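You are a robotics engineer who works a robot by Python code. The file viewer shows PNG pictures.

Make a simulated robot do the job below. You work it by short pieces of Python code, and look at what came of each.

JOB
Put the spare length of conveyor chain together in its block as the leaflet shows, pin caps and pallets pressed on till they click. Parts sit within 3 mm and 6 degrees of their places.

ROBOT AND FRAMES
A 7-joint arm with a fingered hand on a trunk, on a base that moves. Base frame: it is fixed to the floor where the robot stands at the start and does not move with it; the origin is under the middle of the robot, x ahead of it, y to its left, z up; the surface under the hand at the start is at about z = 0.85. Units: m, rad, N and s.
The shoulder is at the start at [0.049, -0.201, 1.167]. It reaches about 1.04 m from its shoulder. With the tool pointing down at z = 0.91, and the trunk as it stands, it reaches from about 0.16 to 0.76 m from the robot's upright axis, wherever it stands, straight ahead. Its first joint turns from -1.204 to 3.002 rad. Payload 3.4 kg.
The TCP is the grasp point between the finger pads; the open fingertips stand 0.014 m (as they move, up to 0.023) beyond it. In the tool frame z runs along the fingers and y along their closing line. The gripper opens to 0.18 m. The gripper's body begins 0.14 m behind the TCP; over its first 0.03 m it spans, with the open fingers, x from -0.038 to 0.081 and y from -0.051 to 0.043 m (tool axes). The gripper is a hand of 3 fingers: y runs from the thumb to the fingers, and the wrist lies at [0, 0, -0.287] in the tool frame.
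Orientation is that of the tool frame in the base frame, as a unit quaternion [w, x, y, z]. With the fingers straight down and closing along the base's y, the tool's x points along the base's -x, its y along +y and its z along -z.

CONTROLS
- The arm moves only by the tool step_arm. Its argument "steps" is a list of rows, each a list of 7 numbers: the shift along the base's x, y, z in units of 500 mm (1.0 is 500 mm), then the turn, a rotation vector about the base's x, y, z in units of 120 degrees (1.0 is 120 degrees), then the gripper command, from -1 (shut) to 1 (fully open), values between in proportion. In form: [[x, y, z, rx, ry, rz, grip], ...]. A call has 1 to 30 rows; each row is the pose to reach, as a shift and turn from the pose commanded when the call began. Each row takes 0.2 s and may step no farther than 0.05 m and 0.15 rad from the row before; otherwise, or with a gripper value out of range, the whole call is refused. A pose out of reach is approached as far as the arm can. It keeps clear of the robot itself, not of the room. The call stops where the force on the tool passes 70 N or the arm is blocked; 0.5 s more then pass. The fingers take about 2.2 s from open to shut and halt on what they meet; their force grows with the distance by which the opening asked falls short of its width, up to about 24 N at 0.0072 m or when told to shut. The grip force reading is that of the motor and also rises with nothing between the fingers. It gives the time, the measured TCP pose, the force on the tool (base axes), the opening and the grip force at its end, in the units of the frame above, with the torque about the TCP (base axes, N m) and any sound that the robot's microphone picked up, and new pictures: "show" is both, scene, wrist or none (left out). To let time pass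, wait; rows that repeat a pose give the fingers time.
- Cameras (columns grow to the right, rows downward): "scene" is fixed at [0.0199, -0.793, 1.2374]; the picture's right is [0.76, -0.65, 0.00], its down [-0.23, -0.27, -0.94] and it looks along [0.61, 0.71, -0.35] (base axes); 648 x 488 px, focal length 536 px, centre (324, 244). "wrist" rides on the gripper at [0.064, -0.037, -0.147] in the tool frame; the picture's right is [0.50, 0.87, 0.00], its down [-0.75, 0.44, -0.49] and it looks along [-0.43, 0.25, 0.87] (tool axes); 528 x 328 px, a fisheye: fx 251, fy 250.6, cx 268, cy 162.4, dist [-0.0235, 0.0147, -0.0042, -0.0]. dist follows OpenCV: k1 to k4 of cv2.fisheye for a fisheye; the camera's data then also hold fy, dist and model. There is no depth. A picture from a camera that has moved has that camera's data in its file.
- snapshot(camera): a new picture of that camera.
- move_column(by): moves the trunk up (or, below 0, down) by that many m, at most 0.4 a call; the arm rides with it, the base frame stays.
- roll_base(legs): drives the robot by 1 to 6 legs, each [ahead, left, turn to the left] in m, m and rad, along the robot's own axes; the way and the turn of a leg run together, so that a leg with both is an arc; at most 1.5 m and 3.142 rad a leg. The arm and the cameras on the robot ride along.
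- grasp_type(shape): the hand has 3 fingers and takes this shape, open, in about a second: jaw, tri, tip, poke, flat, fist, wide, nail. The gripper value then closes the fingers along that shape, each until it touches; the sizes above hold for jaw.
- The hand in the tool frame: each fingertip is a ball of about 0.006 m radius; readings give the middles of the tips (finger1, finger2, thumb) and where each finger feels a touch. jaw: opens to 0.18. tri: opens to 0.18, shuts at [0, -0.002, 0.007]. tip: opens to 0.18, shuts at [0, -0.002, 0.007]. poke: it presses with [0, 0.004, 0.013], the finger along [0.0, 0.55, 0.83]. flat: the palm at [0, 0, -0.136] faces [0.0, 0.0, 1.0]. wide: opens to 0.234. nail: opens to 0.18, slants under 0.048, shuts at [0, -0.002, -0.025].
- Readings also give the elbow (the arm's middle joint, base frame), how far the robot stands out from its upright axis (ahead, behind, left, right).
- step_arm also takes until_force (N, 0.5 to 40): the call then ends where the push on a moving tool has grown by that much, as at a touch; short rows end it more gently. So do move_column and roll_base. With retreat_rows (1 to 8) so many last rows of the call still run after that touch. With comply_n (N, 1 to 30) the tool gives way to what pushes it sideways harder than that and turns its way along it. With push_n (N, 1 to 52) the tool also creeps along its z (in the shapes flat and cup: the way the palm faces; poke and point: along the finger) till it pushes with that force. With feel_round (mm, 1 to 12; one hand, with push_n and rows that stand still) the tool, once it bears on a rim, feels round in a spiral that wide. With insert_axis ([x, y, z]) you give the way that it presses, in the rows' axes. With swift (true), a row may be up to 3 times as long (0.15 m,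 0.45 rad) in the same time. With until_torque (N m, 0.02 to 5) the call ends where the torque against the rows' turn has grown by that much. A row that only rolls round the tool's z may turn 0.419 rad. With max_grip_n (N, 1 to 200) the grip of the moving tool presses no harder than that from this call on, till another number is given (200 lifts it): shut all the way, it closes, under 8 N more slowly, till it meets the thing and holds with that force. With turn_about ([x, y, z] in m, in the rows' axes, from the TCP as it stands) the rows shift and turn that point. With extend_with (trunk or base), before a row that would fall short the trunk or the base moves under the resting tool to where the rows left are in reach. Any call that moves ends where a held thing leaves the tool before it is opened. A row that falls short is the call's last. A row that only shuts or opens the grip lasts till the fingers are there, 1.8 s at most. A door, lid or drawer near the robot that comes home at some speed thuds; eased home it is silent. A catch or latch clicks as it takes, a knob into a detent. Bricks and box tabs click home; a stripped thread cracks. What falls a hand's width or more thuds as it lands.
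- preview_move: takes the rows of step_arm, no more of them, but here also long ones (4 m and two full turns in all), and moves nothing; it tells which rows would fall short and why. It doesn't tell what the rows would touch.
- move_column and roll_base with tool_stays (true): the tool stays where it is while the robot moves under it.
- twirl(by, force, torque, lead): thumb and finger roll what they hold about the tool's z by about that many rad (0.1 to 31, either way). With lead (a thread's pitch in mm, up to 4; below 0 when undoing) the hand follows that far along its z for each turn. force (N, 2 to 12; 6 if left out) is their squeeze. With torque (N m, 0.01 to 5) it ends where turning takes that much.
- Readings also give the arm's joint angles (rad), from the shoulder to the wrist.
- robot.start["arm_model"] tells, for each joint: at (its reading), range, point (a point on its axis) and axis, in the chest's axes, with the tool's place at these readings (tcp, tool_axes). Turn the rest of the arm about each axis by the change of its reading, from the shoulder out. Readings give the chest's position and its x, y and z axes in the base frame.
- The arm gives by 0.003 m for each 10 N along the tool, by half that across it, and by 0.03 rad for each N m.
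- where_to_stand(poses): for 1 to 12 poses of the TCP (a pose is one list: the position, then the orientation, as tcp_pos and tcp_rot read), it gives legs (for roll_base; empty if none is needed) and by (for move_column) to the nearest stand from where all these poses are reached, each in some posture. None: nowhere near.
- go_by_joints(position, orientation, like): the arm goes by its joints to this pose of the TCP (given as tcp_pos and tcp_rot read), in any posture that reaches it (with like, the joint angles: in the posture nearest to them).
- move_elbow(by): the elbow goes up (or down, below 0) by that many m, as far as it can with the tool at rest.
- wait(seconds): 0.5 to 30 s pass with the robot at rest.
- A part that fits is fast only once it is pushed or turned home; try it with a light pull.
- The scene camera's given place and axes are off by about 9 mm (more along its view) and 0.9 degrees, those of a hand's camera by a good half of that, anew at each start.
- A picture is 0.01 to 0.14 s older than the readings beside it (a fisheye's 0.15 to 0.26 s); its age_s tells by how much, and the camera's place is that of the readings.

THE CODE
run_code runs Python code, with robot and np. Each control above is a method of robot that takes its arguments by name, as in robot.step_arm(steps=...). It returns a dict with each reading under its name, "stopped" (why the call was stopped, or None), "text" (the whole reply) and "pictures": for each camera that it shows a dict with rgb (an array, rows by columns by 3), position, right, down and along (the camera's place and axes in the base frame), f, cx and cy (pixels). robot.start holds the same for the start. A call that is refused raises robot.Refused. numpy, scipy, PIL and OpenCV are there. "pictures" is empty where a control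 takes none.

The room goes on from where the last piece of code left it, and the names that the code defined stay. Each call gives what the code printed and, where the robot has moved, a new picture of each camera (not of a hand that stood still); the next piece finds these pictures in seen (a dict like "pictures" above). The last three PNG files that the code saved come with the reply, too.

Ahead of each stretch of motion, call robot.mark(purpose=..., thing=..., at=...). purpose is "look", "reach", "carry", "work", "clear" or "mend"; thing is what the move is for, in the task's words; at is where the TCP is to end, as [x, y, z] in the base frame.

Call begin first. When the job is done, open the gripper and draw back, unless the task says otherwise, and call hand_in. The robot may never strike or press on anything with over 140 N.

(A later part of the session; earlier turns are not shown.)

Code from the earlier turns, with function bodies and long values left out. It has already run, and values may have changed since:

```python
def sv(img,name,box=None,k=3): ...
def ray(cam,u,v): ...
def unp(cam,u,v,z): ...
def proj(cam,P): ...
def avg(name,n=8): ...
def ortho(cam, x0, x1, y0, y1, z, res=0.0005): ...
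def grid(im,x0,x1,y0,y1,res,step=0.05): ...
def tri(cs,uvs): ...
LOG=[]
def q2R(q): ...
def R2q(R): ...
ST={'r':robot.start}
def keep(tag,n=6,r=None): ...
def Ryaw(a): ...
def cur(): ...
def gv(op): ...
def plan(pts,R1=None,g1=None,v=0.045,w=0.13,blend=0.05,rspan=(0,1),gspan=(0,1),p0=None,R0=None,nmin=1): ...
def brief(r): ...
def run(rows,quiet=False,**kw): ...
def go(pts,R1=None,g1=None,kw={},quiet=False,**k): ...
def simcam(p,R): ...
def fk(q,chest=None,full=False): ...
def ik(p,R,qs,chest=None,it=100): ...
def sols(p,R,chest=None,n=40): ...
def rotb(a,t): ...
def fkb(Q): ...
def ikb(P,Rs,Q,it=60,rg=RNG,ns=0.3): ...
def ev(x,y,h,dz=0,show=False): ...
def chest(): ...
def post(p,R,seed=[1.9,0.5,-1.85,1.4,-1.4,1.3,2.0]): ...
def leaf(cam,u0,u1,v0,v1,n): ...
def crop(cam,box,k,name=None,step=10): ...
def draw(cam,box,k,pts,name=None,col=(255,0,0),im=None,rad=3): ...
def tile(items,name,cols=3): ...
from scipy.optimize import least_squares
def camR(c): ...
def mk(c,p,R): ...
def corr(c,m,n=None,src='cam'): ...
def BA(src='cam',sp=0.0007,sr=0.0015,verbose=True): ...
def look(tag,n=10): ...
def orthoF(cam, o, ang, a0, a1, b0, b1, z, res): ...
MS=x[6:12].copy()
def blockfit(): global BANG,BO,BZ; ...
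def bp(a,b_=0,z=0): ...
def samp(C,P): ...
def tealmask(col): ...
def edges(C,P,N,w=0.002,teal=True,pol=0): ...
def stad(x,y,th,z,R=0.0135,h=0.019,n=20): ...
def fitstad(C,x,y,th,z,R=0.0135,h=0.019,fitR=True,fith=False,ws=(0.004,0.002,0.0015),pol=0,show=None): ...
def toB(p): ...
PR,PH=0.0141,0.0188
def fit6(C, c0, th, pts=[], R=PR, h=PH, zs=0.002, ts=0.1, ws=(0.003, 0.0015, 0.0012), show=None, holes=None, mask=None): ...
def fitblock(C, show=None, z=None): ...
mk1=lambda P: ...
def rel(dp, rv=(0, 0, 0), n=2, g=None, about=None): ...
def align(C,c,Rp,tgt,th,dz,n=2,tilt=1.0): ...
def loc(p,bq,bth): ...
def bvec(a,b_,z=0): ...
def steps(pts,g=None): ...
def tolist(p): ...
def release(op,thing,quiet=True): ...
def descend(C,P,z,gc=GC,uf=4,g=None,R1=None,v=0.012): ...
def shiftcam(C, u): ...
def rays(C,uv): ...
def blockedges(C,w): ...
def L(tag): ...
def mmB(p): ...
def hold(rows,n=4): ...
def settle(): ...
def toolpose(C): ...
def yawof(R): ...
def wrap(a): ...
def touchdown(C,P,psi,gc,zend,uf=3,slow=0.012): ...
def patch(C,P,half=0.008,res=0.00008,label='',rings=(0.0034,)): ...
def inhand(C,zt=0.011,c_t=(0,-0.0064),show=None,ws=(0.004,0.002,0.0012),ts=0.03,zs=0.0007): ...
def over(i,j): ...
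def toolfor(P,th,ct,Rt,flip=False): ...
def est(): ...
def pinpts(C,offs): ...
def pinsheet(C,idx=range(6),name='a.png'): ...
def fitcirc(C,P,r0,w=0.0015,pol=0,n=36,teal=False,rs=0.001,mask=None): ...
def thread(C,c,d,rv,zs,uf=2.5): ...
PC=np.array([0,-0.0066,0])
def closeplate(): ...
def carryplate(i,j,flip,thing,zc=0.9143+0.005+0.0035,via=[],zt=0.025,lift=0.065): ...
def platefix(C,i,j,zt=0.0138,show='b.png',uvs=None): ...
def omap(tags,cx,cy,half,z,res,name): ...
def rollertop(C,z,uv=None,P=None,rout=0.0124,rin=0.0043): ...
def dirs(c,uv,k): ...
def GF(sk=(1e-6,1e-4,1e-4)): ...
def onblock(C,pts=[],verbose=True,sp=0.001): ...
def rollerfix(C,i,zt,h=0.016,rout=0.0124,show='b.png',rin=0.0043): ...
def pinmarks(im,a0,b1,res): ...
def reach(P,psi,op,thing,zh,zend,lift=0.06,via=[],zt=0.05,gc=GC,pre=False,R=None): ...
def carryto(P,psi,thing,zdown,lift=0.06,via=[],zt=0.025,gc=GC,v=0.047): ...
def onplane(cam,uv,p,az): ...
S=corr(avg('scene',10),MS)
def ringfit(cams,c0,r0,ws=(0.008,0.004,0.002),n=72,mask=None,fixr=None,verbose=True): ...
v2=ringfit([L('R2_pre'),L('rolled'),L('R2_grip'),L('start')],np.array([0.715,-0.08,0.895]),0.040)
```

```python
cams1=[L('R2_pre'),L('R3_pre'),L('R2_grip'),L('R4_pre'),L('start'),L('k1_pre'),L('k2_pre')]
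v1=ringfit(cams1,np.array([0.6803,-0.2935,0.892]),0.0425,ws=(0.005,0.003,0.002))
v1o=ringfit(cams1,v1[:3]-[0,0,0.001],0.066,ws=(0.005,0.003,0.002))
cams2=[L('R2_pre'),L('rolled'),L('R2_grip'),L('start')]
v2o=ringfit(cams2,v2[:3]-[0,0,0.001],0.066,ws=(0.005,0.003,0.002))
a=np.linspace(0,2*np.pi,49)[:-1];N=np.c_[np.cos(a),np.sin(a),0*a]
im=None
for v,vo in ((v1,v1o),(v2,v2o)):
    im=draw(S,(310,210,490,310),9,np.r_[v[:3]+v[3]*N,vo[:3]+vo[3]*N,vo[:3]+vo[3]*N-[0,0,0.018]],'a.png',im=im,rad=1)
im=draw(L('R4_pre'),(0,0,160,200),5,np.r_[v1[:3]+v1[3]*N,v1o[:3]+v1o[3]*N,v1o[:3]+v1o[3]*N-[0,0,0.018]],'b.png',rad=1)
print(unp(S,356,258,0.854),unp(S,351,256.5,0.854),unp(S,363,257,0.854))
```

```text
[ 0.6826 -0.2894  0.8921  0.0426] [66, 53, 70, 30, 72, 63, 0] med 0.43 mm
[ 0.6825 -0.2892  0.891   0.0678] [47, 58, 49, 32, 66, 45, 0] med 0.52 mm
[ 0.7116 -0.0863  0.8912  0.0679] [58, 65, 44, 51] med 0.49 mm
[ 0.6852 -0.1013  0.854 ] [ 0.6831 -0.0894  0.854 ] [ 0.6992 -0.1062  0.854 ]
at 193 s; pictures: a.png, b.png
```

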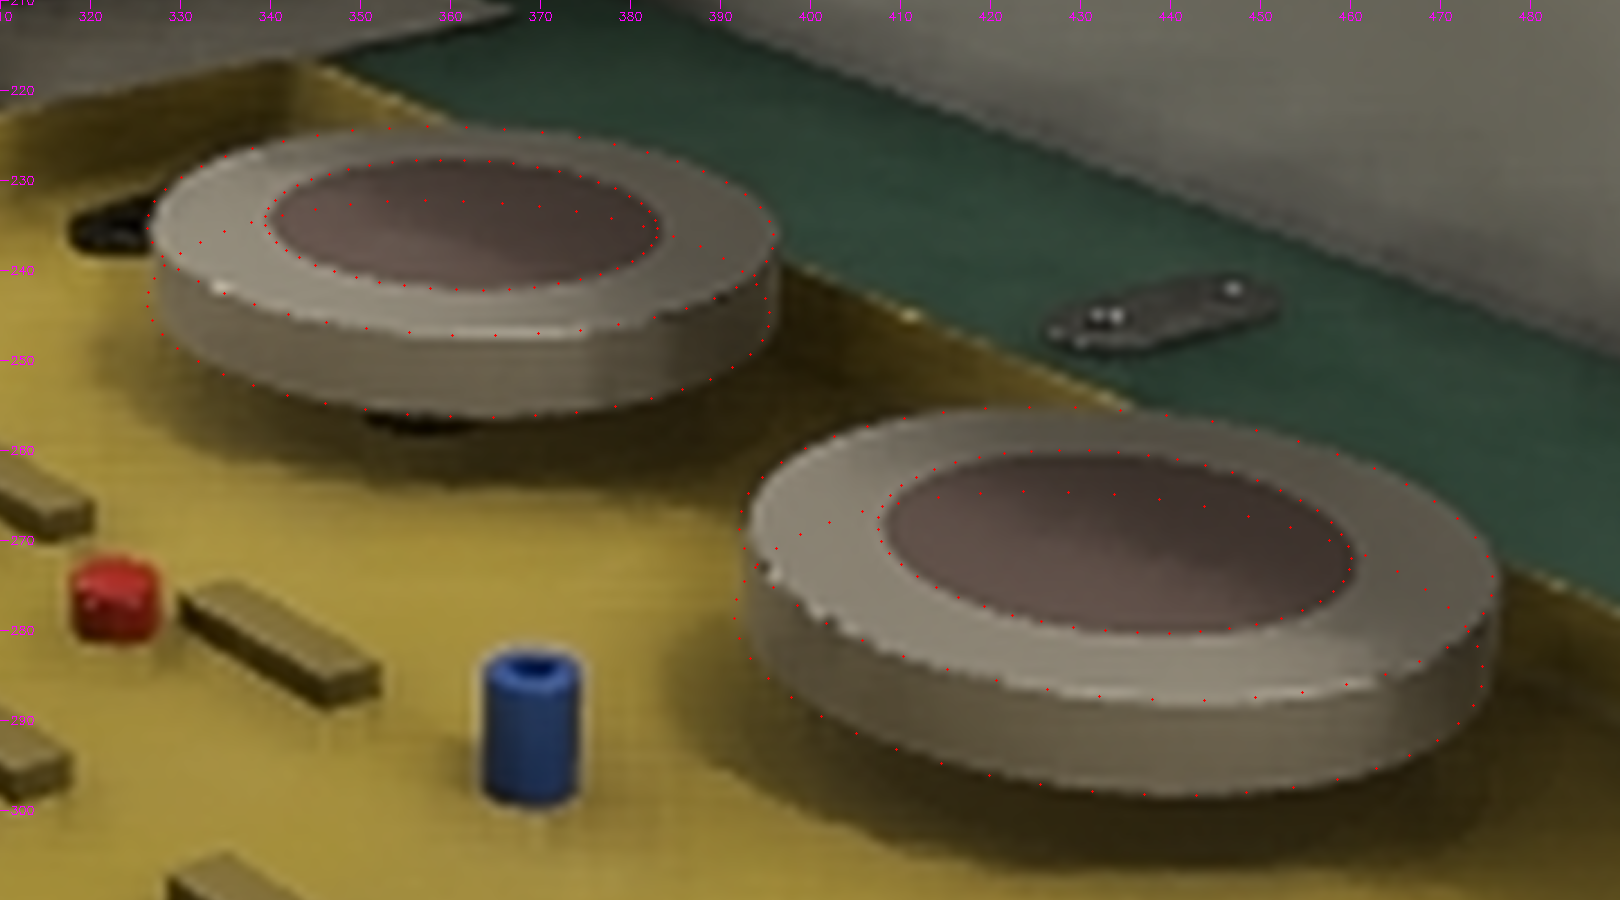

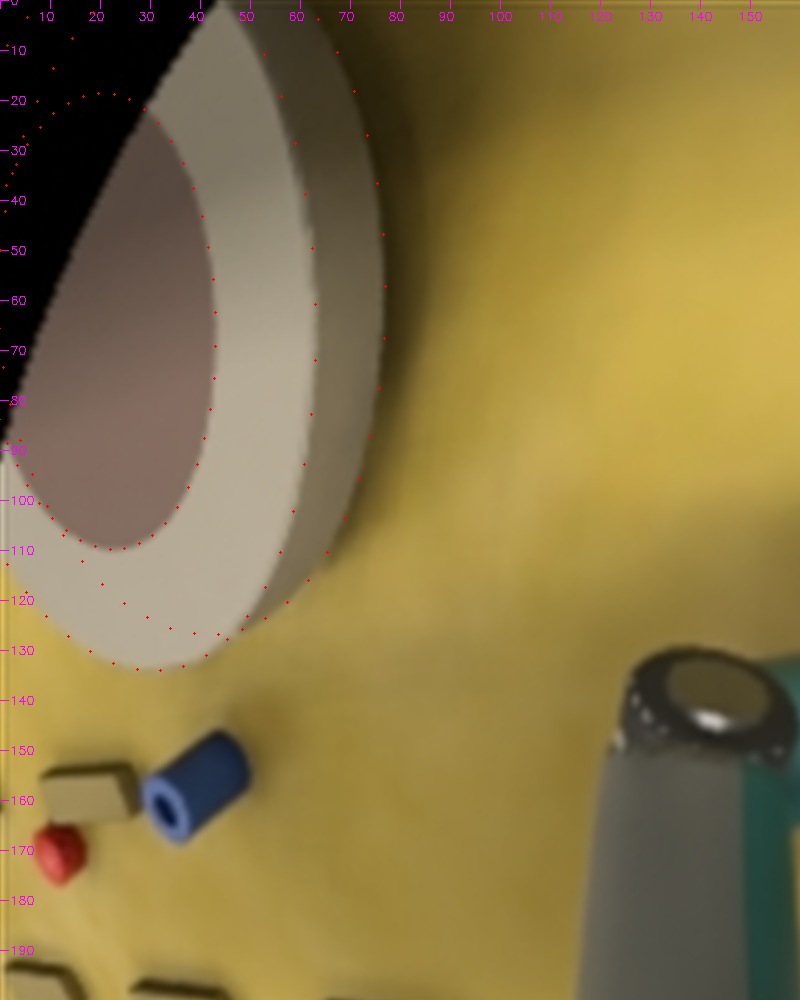

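```python
r=release(0.033,'fourth roller')
PCv=np.array([PC[0],PC[1],0]) if len(PC)==2 else np.array(PC);print(PCv)
r=reach(np.array([0.736,0.033,0.856]),np.radians(3),0.046,'third black plate',0.895,0.869,lift=0.06,zt=0.05,gc=PCv)
if isinstance(r,dict):
    C=look('k4_pre');sv(C['rgb'],'a.png',k=2.5)
    c,Rp=fit6(C,np.array([0.736,0.033,0.8563]),np.radians(3),[],R=PR,h=0.01875,zs=0.0003,ts=0.003,ws=(0.005,0.003,0.0015),show='b.png')
    omap([C],0.735,0.025,0.08,0.873,0.0002,'c.png')
```

```text
[ 0.     -0.0066  0.    ]
19 every row is in reach
{'time': 199.0, 'stopped': None, 'tcp_pos': [0.7348, 0.0398, 0.8948], 'tcp_rot': [-0.003, -0.027, 1.0, -0.001], 'ft_force': [-0.4, -0.3, 0.7], 'ft_torque': [-0.02, 0.0, -0.02], 'opening': 0.0451, 'finger_force': 0.1}
   mean force: [-0.11, 0.05, -0.08]
   fingertips: [[0.0249, 0.0134, 0.0068], [-0.0254, 0.0134, 0.0064], [0.0003, -0.0291, 0.0078]]
   joint angles: [1.632, 0.485, -1.445, 1.173, -1.646, 1.667, 2.196]
   joints allow a turn about the tool's z of: [0.698, -5.061]
pose [0.7334 0.0343 0.8558] tilt [-0.02  0.02] yaw 2.99 n 71 med 0.10 pts []
at 199 s; pictures: scene, wrist, a.png, b.png, c.png
```

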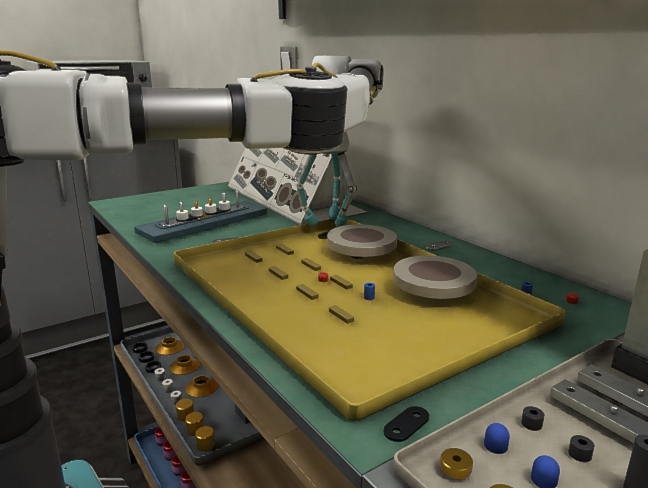

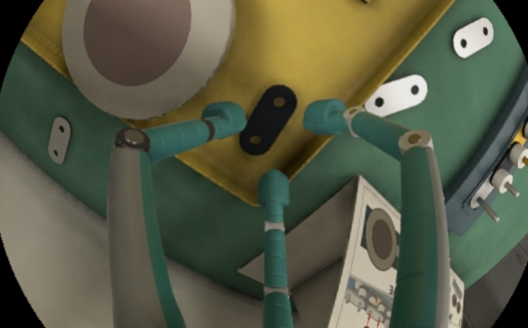

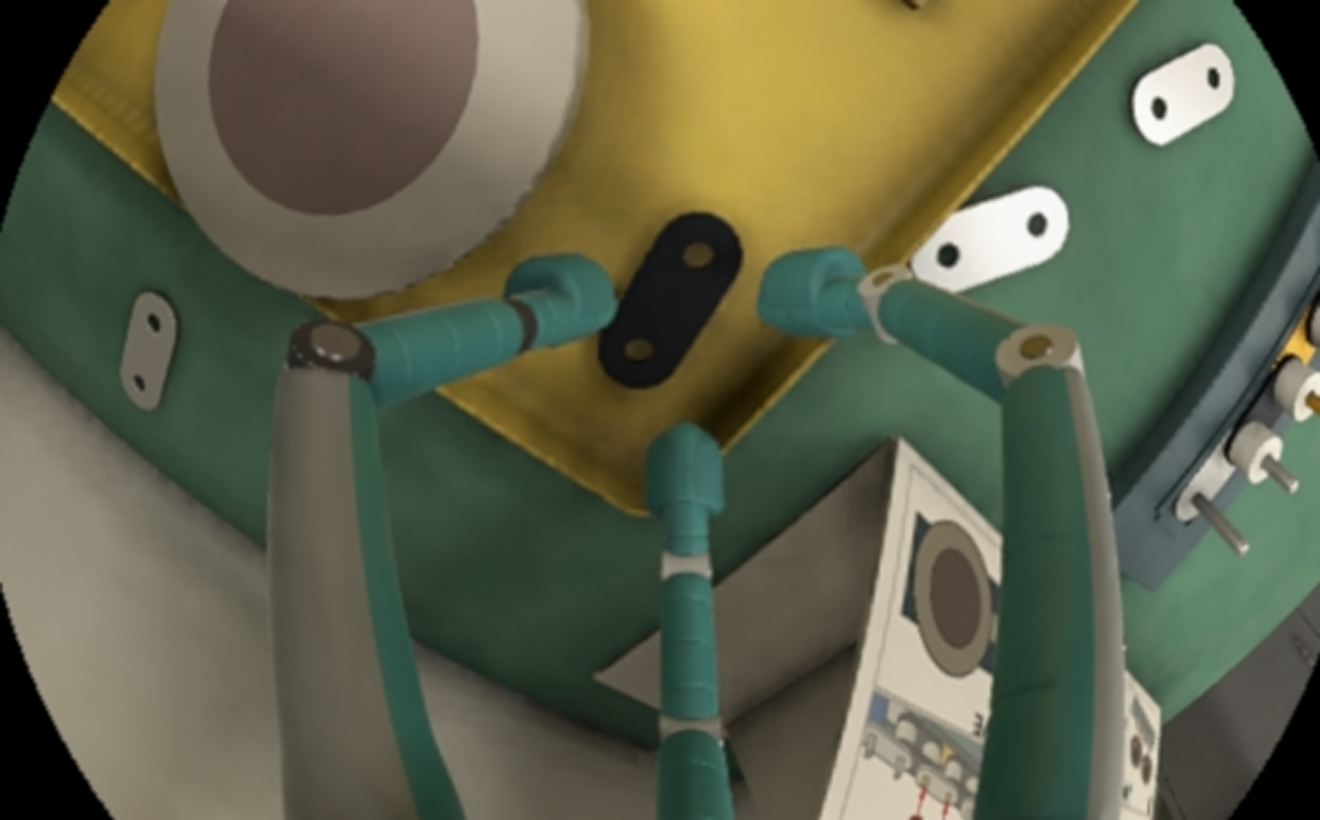

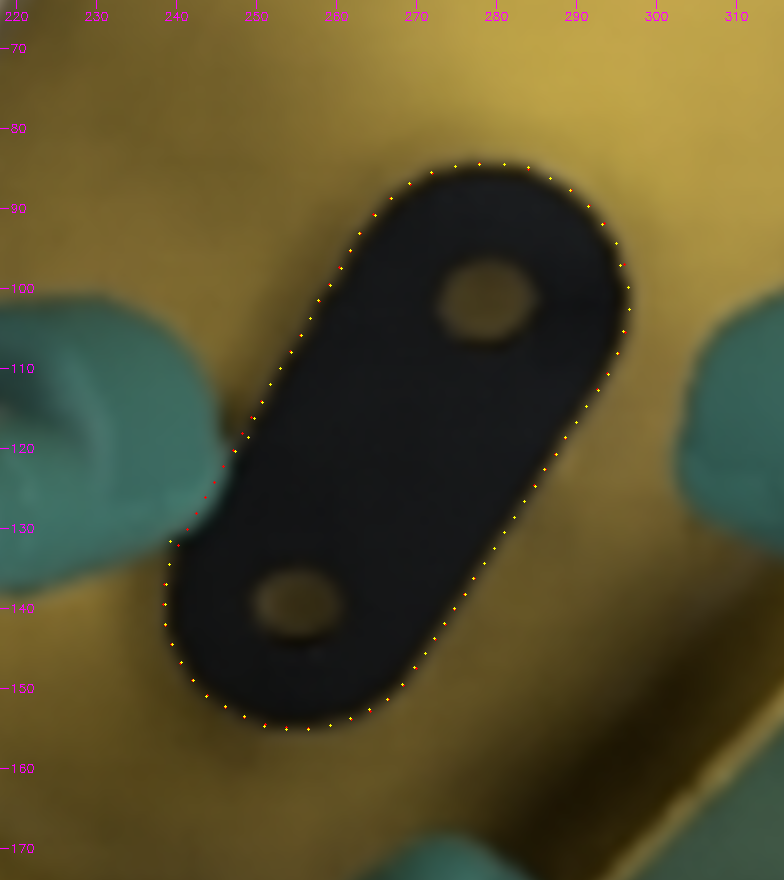

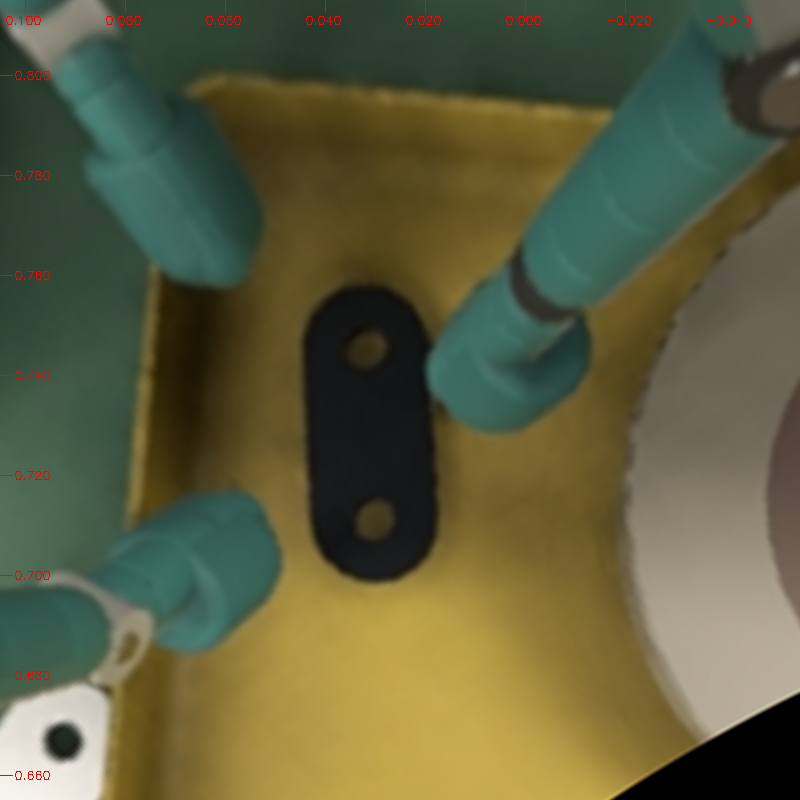

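```python
robot.mark(purpose='reach',thing='third black plate',at=[0.7334,0.041,0.869])
r=touchdown(C,c,np.radians(3),PCv,0.865)
print(r['text'][:700])
```

```text
lateral mm [-1.22  0.26  0.  ] turn [ 0.23 -0.44 -0.16] z 0.8950716176277703
{'time': 201.2, 'stopped': "stopped in row 7: the force on the tool changed by as much as was asked; the commanded pose now lies on the row's line, as far along as the tool got", 'tcp_pos': [0.735, 0.0403, 0.8686], 'tcp_rot': [-0.002, -0.027, 1.0, 0.002], 'ft_force': [-0.1, -1.2, 1.4], 'ft_torque': [-0.04, 0.0, 0.01], 'opening': 0.0456, 'finger_force': 0.0}
   fingertips: [[0.0263, 0.0149, 0.0066], [-0.0253, 0.0149, 0.0065], [0.0003, -0.0291, 0.0078]]
   touch: [[0.0264, 0.0156, 0.0145], [-0.0261, 0.0136, 0.0137], [-0.0026, -0.0302, 0.0141]]
   joint angles: [1.593, 0.492, -1.452, 1.18, -1.663, 1.623, 2.196]
   joints allow a turn about the tool's z of: [0.698, -5.061]
   stopped in row 7: the force on the tool changed by as much as was asked; the commanded pose now lies on the row's line, as far along as the tool got
time: 201.2
tcp_pos: [0.735, 0.0403, 0.8686]
tcp_rot: [-0.002, -0.027, 1.0, 0.002]
ft_force: [-0.1, -1.2, 1.4]
ft_torque: [-0.04, 0.0, 0.01]
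opening: 0.0456
finger_force: 0.0
shape: tri
fingertips: [[0.0263, 0.0149, 0.0066], [-0.0253, 0.0149, 0.0065], [0.0003, -0.0291, 0.0078]]
touch: [[0.0264, 0.0156, 0.0145], [-0.0261, 0.0136, 0.0137], [-0.0026, -0.0302, 0.0141]]
joint angles: [1.593, 0.492, -1.452, 1.18, -1.663, 1.623, 2.196]
elbow: [0.4777, -0.2054, 1.1419]
joints allow a turn about the tool's z of: [0.698, -5.061]
trunk travel left (down, up): [-0.274, 0.268]
robot x, y, heading: [0.0742, 0.1507, -0.002]
stands out: [0.751, 0.28, 0.267, 0.436]
chest position: [0.109, 0.146, 1.1677]
ches
at 201 s; pictures: scene, wrist
```

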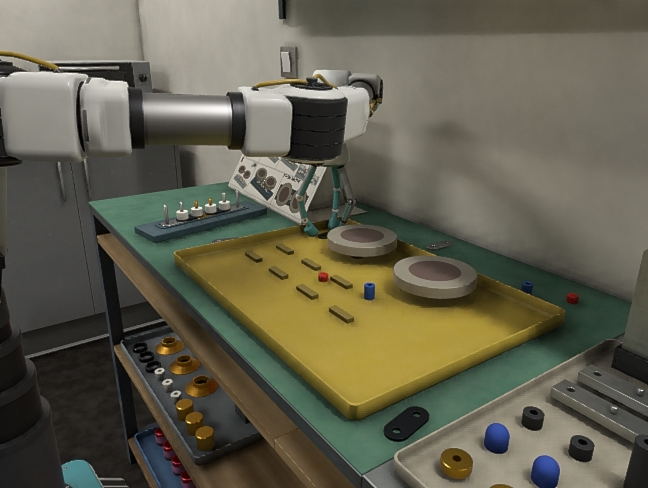

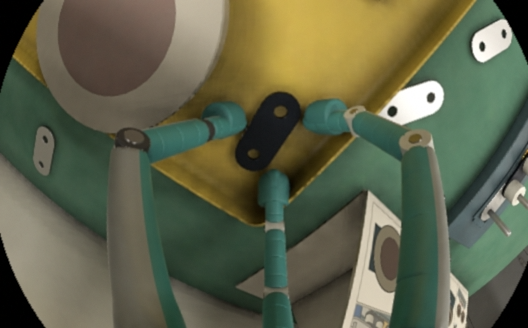

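```python
r=closeplate()
C=look('k4_grip');sv(C['rgb'],'a.png',box=(200,70,350,200),k=6)
```

```text
{'time': 202.9, 'stopped': None, 'tcp_pos': [0.7349, 0.0405, 0.8686], 'tcp_rot': [-0.002, -0.027, 1.0, 0.001], 'ft_force': [0.3, -0.2, 3.2], 'ft_torque': [-0.01, -0.02, 0.01], 'opening': 0.0341, 'finger_force': 4.9}
   mean force: [-0.11, -0.56, 2.49]
   fingertips: [[0.0183, 0.0106, 0.0063], [-0.0185, 0.0109, 0.0065], [-0.0006, -0.0242, 0.0064]]
   touch: [[0.0182, 0.0081, 0.011], [-0.0186, 0.0074, 0.0109], [-0.0003, -0.0201, 0.0112]]
   joint angles: [1.593, 0.492, -1.452, 1.182, -1.663, 1.623, 2.196]
   joints allow a turn about the tool's z of: [0.698, -5.061]
at 203 s; pictures: scene, wrist, a.png
```

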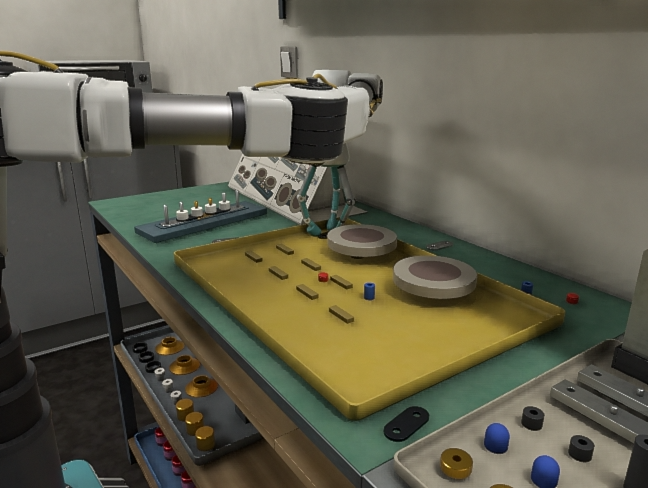

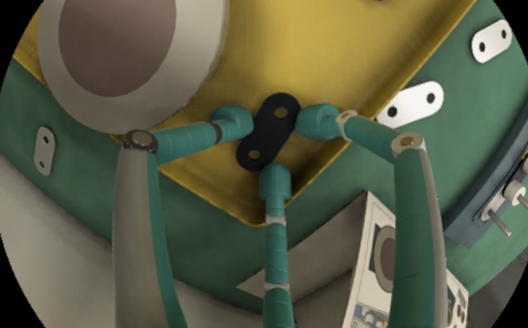

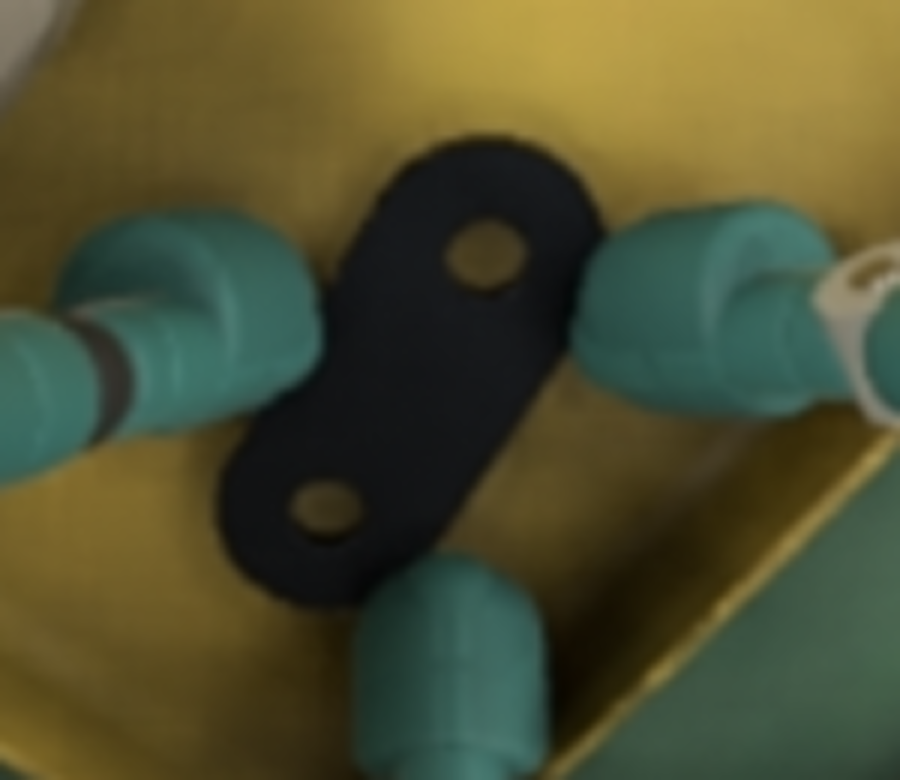

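```python
r=carryplate(3,4,True,'third black plate onto pins 4 and 5')
if not r['stopped']:
    C0=look('k4_hover');C=onblock(C0);pinsheet(C);c,d,dth=platefix(C,3,4)
```

```text
12
{'time': 205.2, 'stopped': 'stopped in row 10: the held thing left the tool; the commanded pose is now the measured one', 'tcp_pos': [0.6689, 0.1694, 0.9469], 'tcp_rot': [-0.003, -0.027, 1.0, 0.0], 'ft_force': [0.8, -0.4, -0.4], 'ft_torque': [0.1, 0.04, -0.02], 'opening': 0.0074, 'finger_force': 0.1}
   fingertips: [[0.008, 0.005, 0.0065], [-0.0088, 0.005, 0.007], [-0.0001, -0.011, 0.008]]
   joint angles: [1.689, 0.311, -1.408, 1.3, -1.597, 1.738, 2.506]
   joints allow a turn about the tool's z of: [0.524, -5.411]
   stopped in row 10: the held thing left the tool; the commanded pose is now the measured one
at 205 s; pictures: scene, wrist
```

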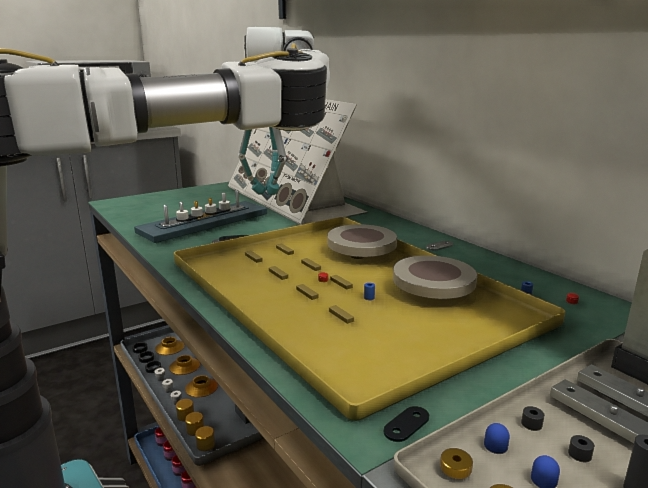

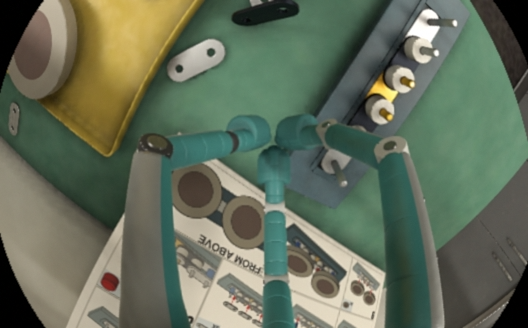

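```python
print(r['text'])
C=look('k4_dropped');sv(C['rgb'],'a.png',k=2.5)
crop(C,(160,0,330,100),8,'b.png')
S=corr(avg('scene',10),MS);crop(S,(130,190,290,270),9,'c.png')
```

```text
time: 205.2
tcp_pos: [0.6689, 0.1694, 0.9469]
tcp_rot: [-0.003, -0.027, 1.0, 0.0]
ft_force: [0.8, -0.4, -0.4]
ft_torque: [0.1, 0.04, -0.02]
opening: 0.0074
finger_force: 0.1
shape: tri
fingertips: [[0.008, 0.005, 0.0065], [-0.0088, 0.005, 0.007], [-0.0001, -0.011, 0.008]]
joint angles: [1.689, 0.311, -1.408, 1.3, -1.597, 1.738, 2.506]
elbow: [0.5005, -0.1382, 1.1779]
joints allow a turn about the tool's z of: [0.524, -5.411]
trunk travel left (down, up): [-0.274, 0.268]
robot x, y, heading: [0.0742, 0.1506, -0.002]
stands out: [0.701, 0.279, 0.267, 0.37]
chest position: [0.1088, 0.1457, 1.1674]
chest axes: [[0.9948, -0.0018, -0.1016], [0.0021, 1.0, 0.0028], [0.1016, -0.003, 0.9948]]
stopped in row 10: the held thing left the tool; the commanded pose is now the measured one
at 205 s; pictures: a.png, b.png, c.png
```

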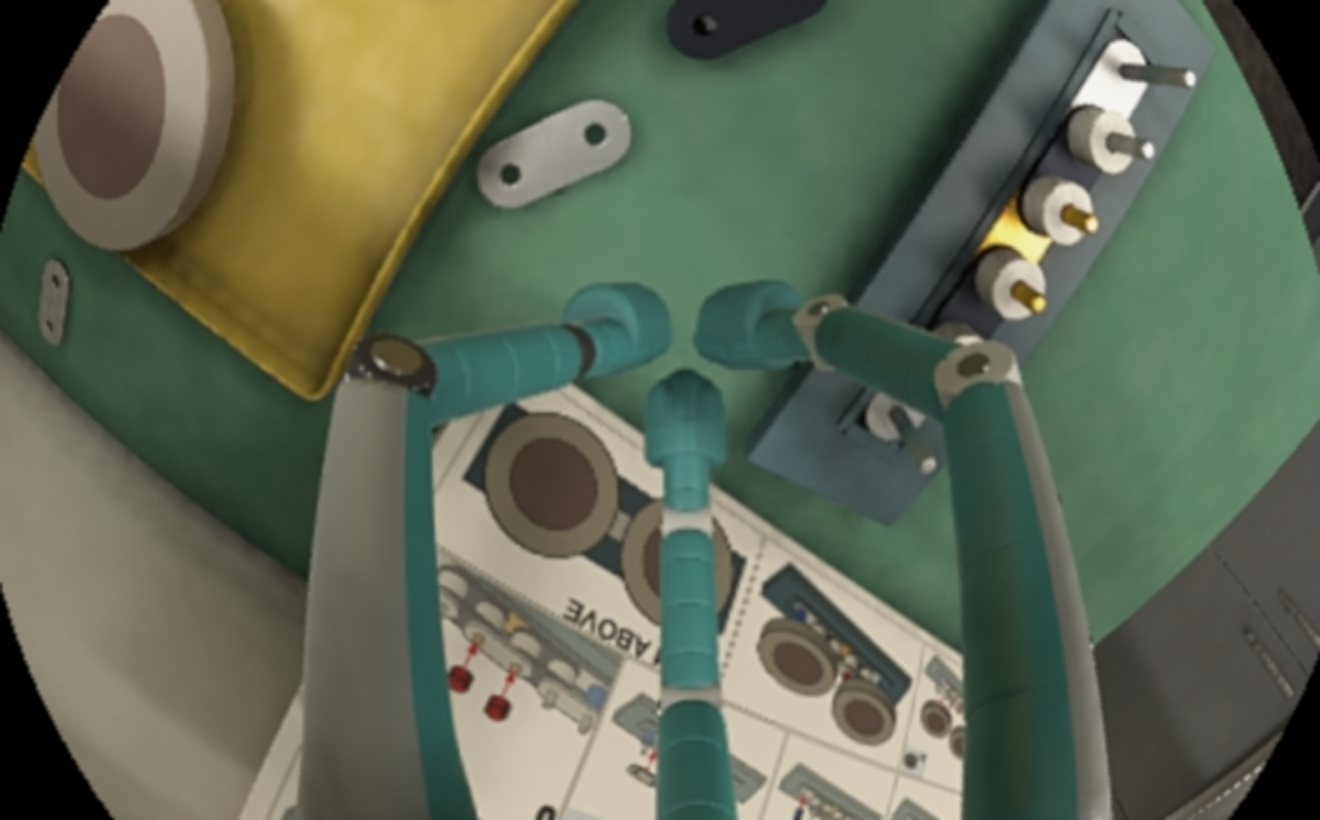

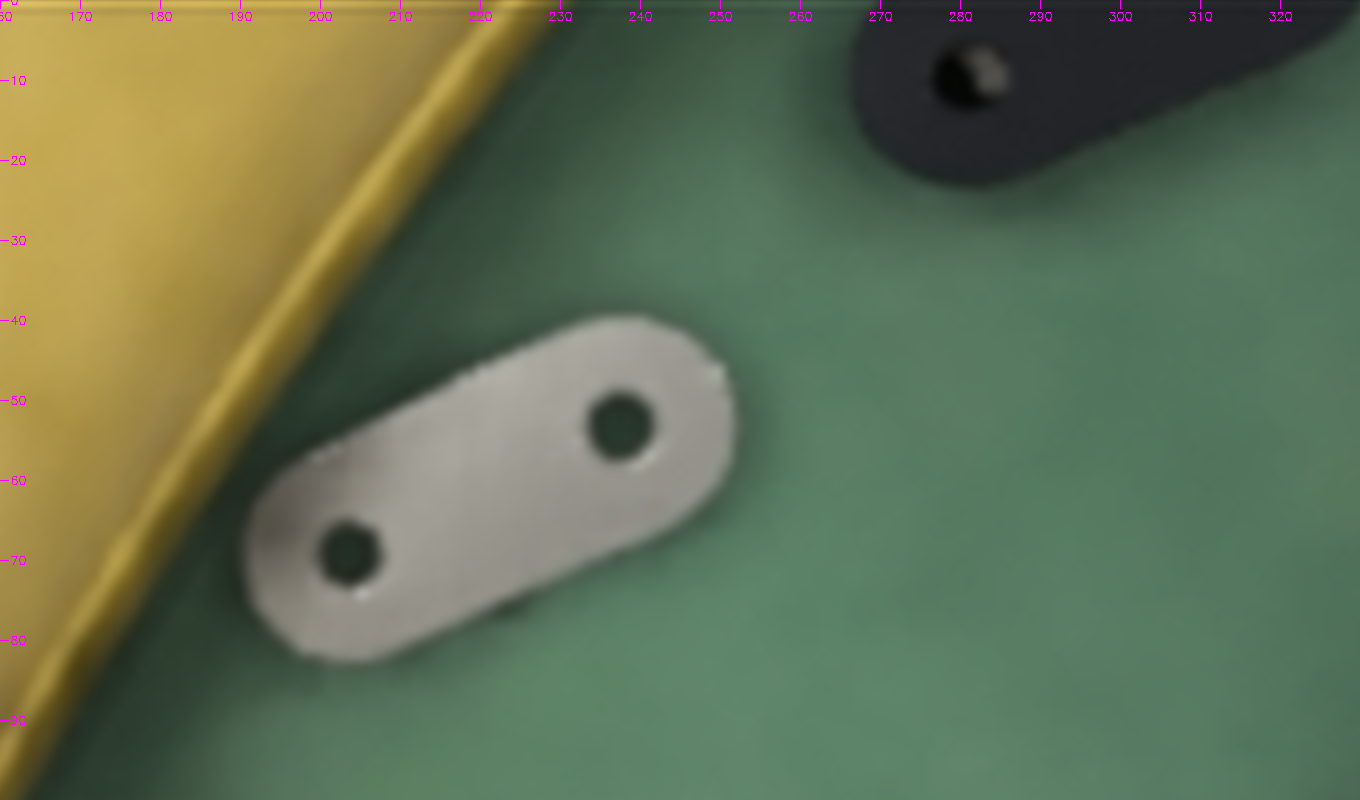

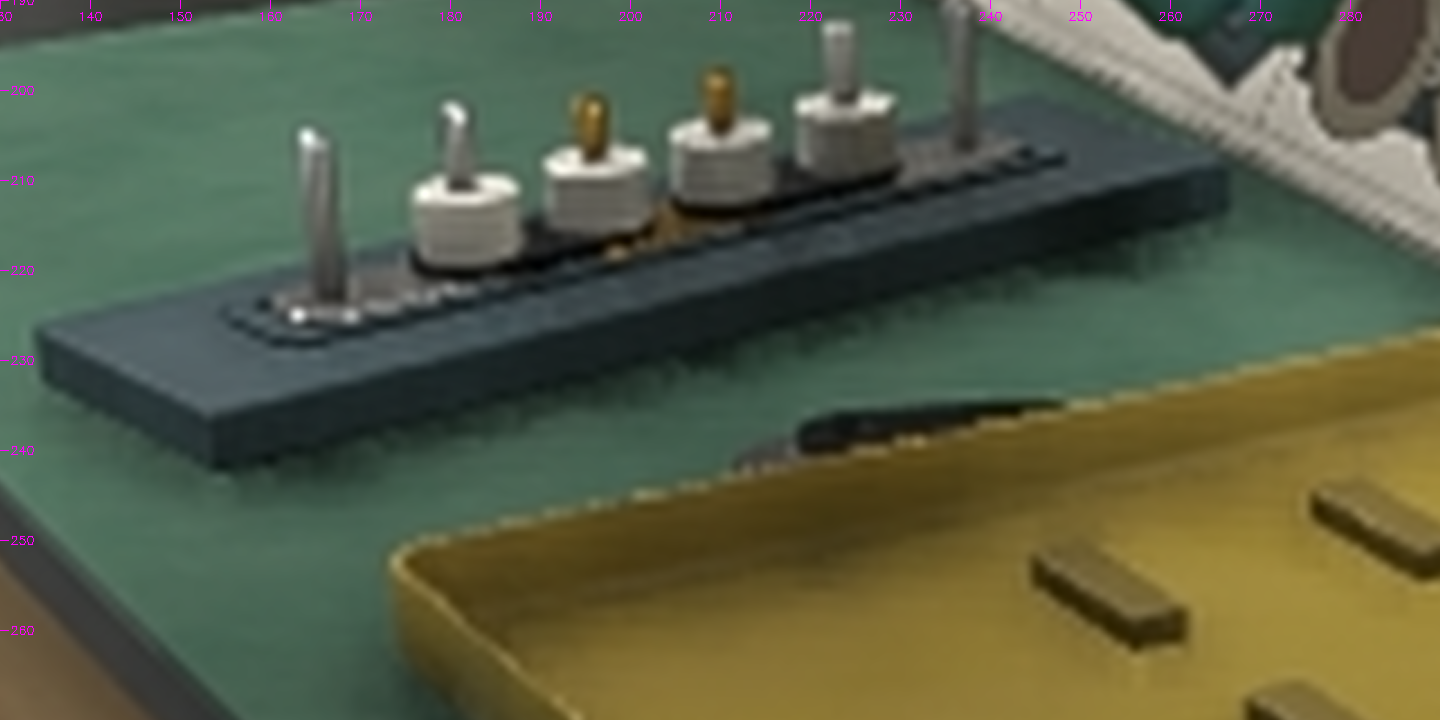

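```python
h1=unp(C,281.5,9.5,0.856);e1=unp(C,292,20.3,0.856);e2=unp(C,320,8,0.856);print(h1,np.degrees(np.arctan2(*(e1-e2)[[1,0]])))
c,Rp=fit6(C,h1+0.01875*(e2-e1)/np.linalg.norm(e2-e1),np.arctan2(*(e1-e2)[[1,0]]),[],R=PR,h=0.01875,zs=0.0003,ts=0.003,ws=(0.003,0.002,0.0015))
cg2,Rg2=fit6(C,(unp(C,203.7,69.3,0.8525)+unp(C,237.5,53.2,0.8525))/2,np.radians(-30),[],R=PR,h=0.01875,zs=0.0003,ts=0.003,ws=(0.003,0.002,0.0015))
print(unp(C,203.7,69.3,0.8525),unp(C,237.5,53.2,0.8525))
omap([C,'R4_hover'],0.59,0.14,0.09,0.854,0.00025,'a.png')
```

```text
[0.5824 0.1218 0.856 ] -28.693132247189055
pose [0.5656 0.1306 0.856 ] tilt [-0. -0.] yaw -28.59 n 23 med 0.08 pts []
pose [0.6571 0.0998 0.8491] tilt [0.03 0.05] yaw -34.18 n 76 med 0.13 pts []
[0.6719 0.0898 0.8525] [0.6411 0.1105 0.8525]
at 205 s; pictures: a.png
```

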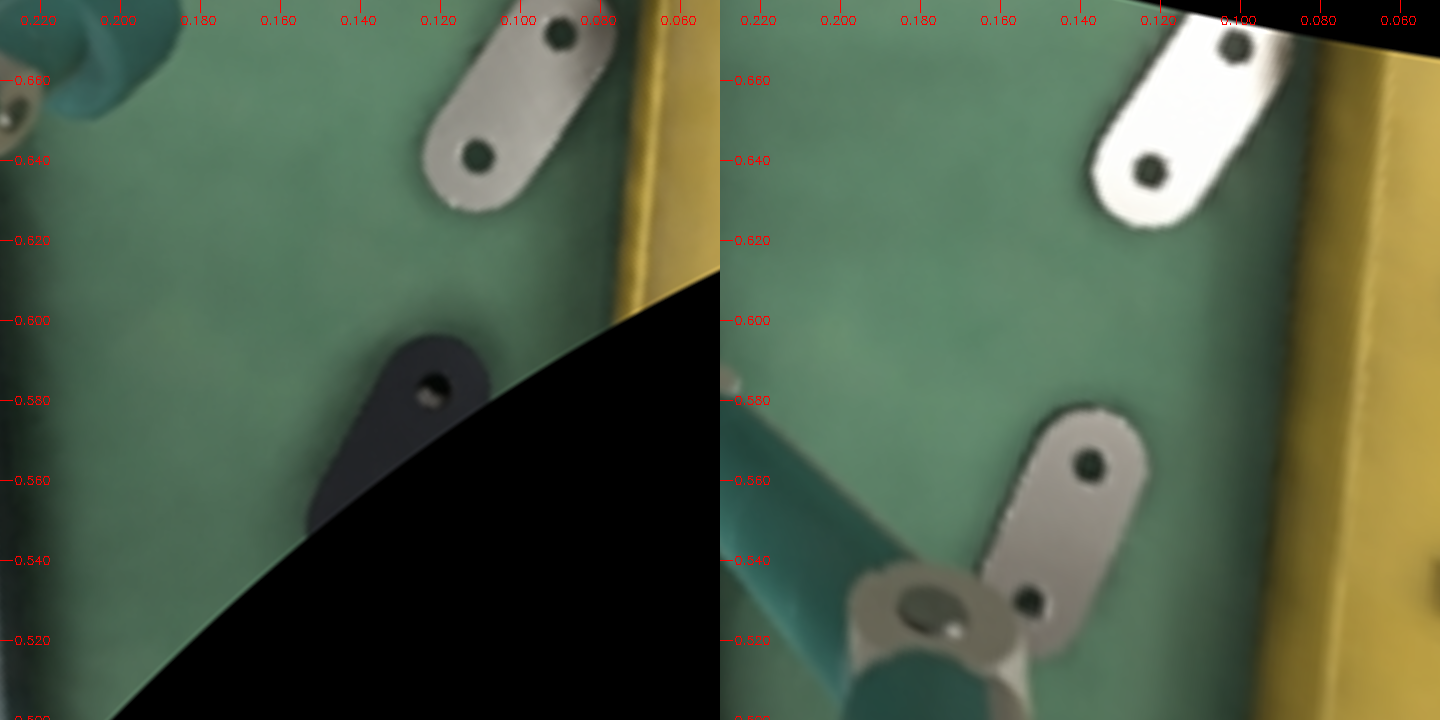

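```python
Pk=np.array([0.562,0.142,0.856])
for psi in (-28.6,151.4):
    Rg=Ryaw(np.radians(psi));tg=np.r_[Pk[:2],0.895]-Rg@PCv
    rows=plan([tg+[0,0,0.03],tg],Rg,gv(0.046),w=0.147,v=0.047)
    print(psi,len(rows),robot.preview_move(steps=rows)['text'])
    print(post(tg,Rg,ST['r']['joint angles']))
```

```text
-28.6 5 would fall short: row 4, 5 (row 4: joint 6, 7 at its end (1 is at the shoulder); short by 0.03 m and 0.14 rad; another posture of the arm reaches the last pose; with extend_with the robot looks for a place from which the rows are in reach)
fingertips at the last pose, as now bent (base frame): [[0.561, 0.153, 0.888], [0.574, 0.147, 0.889], [0.561, 0.139, 0.888]]
(array([ 2.3842,  0.1979, -2.5021,  1.7755, -0.8148,  0.8622,  3.002 ]), np.float64(0.0005911887382534898), array([ 0.4307, -0.1061,  1.3966]))
151.4 20 every row is in reach
fingertips at the last pose, as now bent (base frame): [[0.563, 0.128, 0.888], [0.549, 0.134, 0.889], [0.563, 0.143, 0.888]]
(array([ 1.874 ,  0.4999, -1.7901,  1.7592, -1.4157,  1.4181,  0.1542]), np.float64(8.406395293491147e-17), array([ 0.4724, -0.2066,  1.2314]))
at 205 s; pictures: scene, wrist
```

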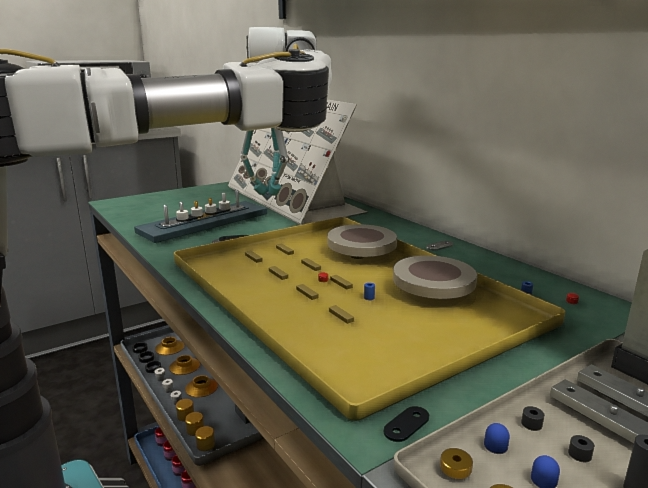

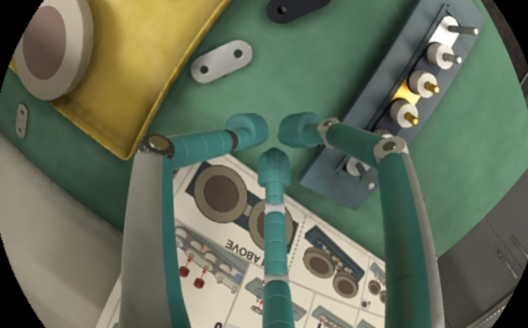

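```python
robot.mark(purpose='mend',thing='dropped black plate',at=[0.559,0.136,0.87])
r=robot.grasp_type(shape='tip');ST['r']=r;ST['g']=1.0;brief(r)
C=look('k4_dropped2')
Rg=Ryaw(np.radians(151.4));tg=np.r_[Pk[:2],0.897]-Rg@PCv
p0,R0=est()
rows=plan([tg+[0,0,0.04],tg],Rg,gv(0.048),rspan=(0,0.9),gspan=(0,0.55),blend=0.03,p0=p0,R0=R0,w=0.147,v=0.047)
t=robot.preview_move(steps=rows)['text'].split('\n')[0];print(len(rows),t)
if 'every row' in t:
    r=run(hold(rows,4))
    C=look('k4_pre2');sv(C['rgb'],'a.png',k=2.5)
    c,Rp=fit6(C,np.array([0.562,0.142,0.856]),np.radians(-28.6),[],R=PR,h=0.01875,zs=0.0005,ts=0.02,ws=(0.004,0.003,0.0015),show='b.png')
    omap([C],0.555,0.14,0.06,0.854,0.00015,'c.png')
```

```text
{'time': 206.2, 'stopped': None, 'tcp_pos': [0.669, 0.1681, 0.948], 'tcp_rot': [-0.001, -0.027, 1.0, 0.0], 'ft_force': [-0.7, 0.1, -0.1], 'ft_torque': [0.0, -0.02, -0.05], 'opening': 0.178, 'finger_force': 0.0}
   fingertips: [[0.0832, 0.0472, 0.0077], [-0.0812, 0.0469, 0.0082], [-0.0002, -0.0938, 0.0078]]
   joint angles: [1.691, 0.311, -1.408, 1.299, -1.597, 1.74, 2.501]
22 every row is in reach
{'time': 211.5, 'stopped': None, 'tcp_pos': [0.5582, 0.1361, 0.8941], 'tcp_rot': [-0.003, 0.969, -0.248, 0.0], 'ft_force': [0.5, -0.3, -0.4], 'ft_torque': [-0.01, -0.04, -0.02], 'opening': 0.0478, 'finger_force': 0.0}
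   mean force: [0.07, -0.04, -0.02]
   fingertips: [[0.0268, 0.0155, 0.0074], [-0.0255, 0.0145, 0.007], [-0.0001, -0.0296, 0.0067]]
   joint angles: [1.588, 0.499, -1.422, 1.761, -1.62, 1.688, 0.185]
   joints allow a turn about the tool's z of: [2.793, -3.142]
pose [0.5594 0.1432 0.8562] tilt [0.15 2.82] yaw -27.67 n 40 med 0.15 pts []
at 212 s; pictures: scene, wrist, a.png, b.png, c.png
```

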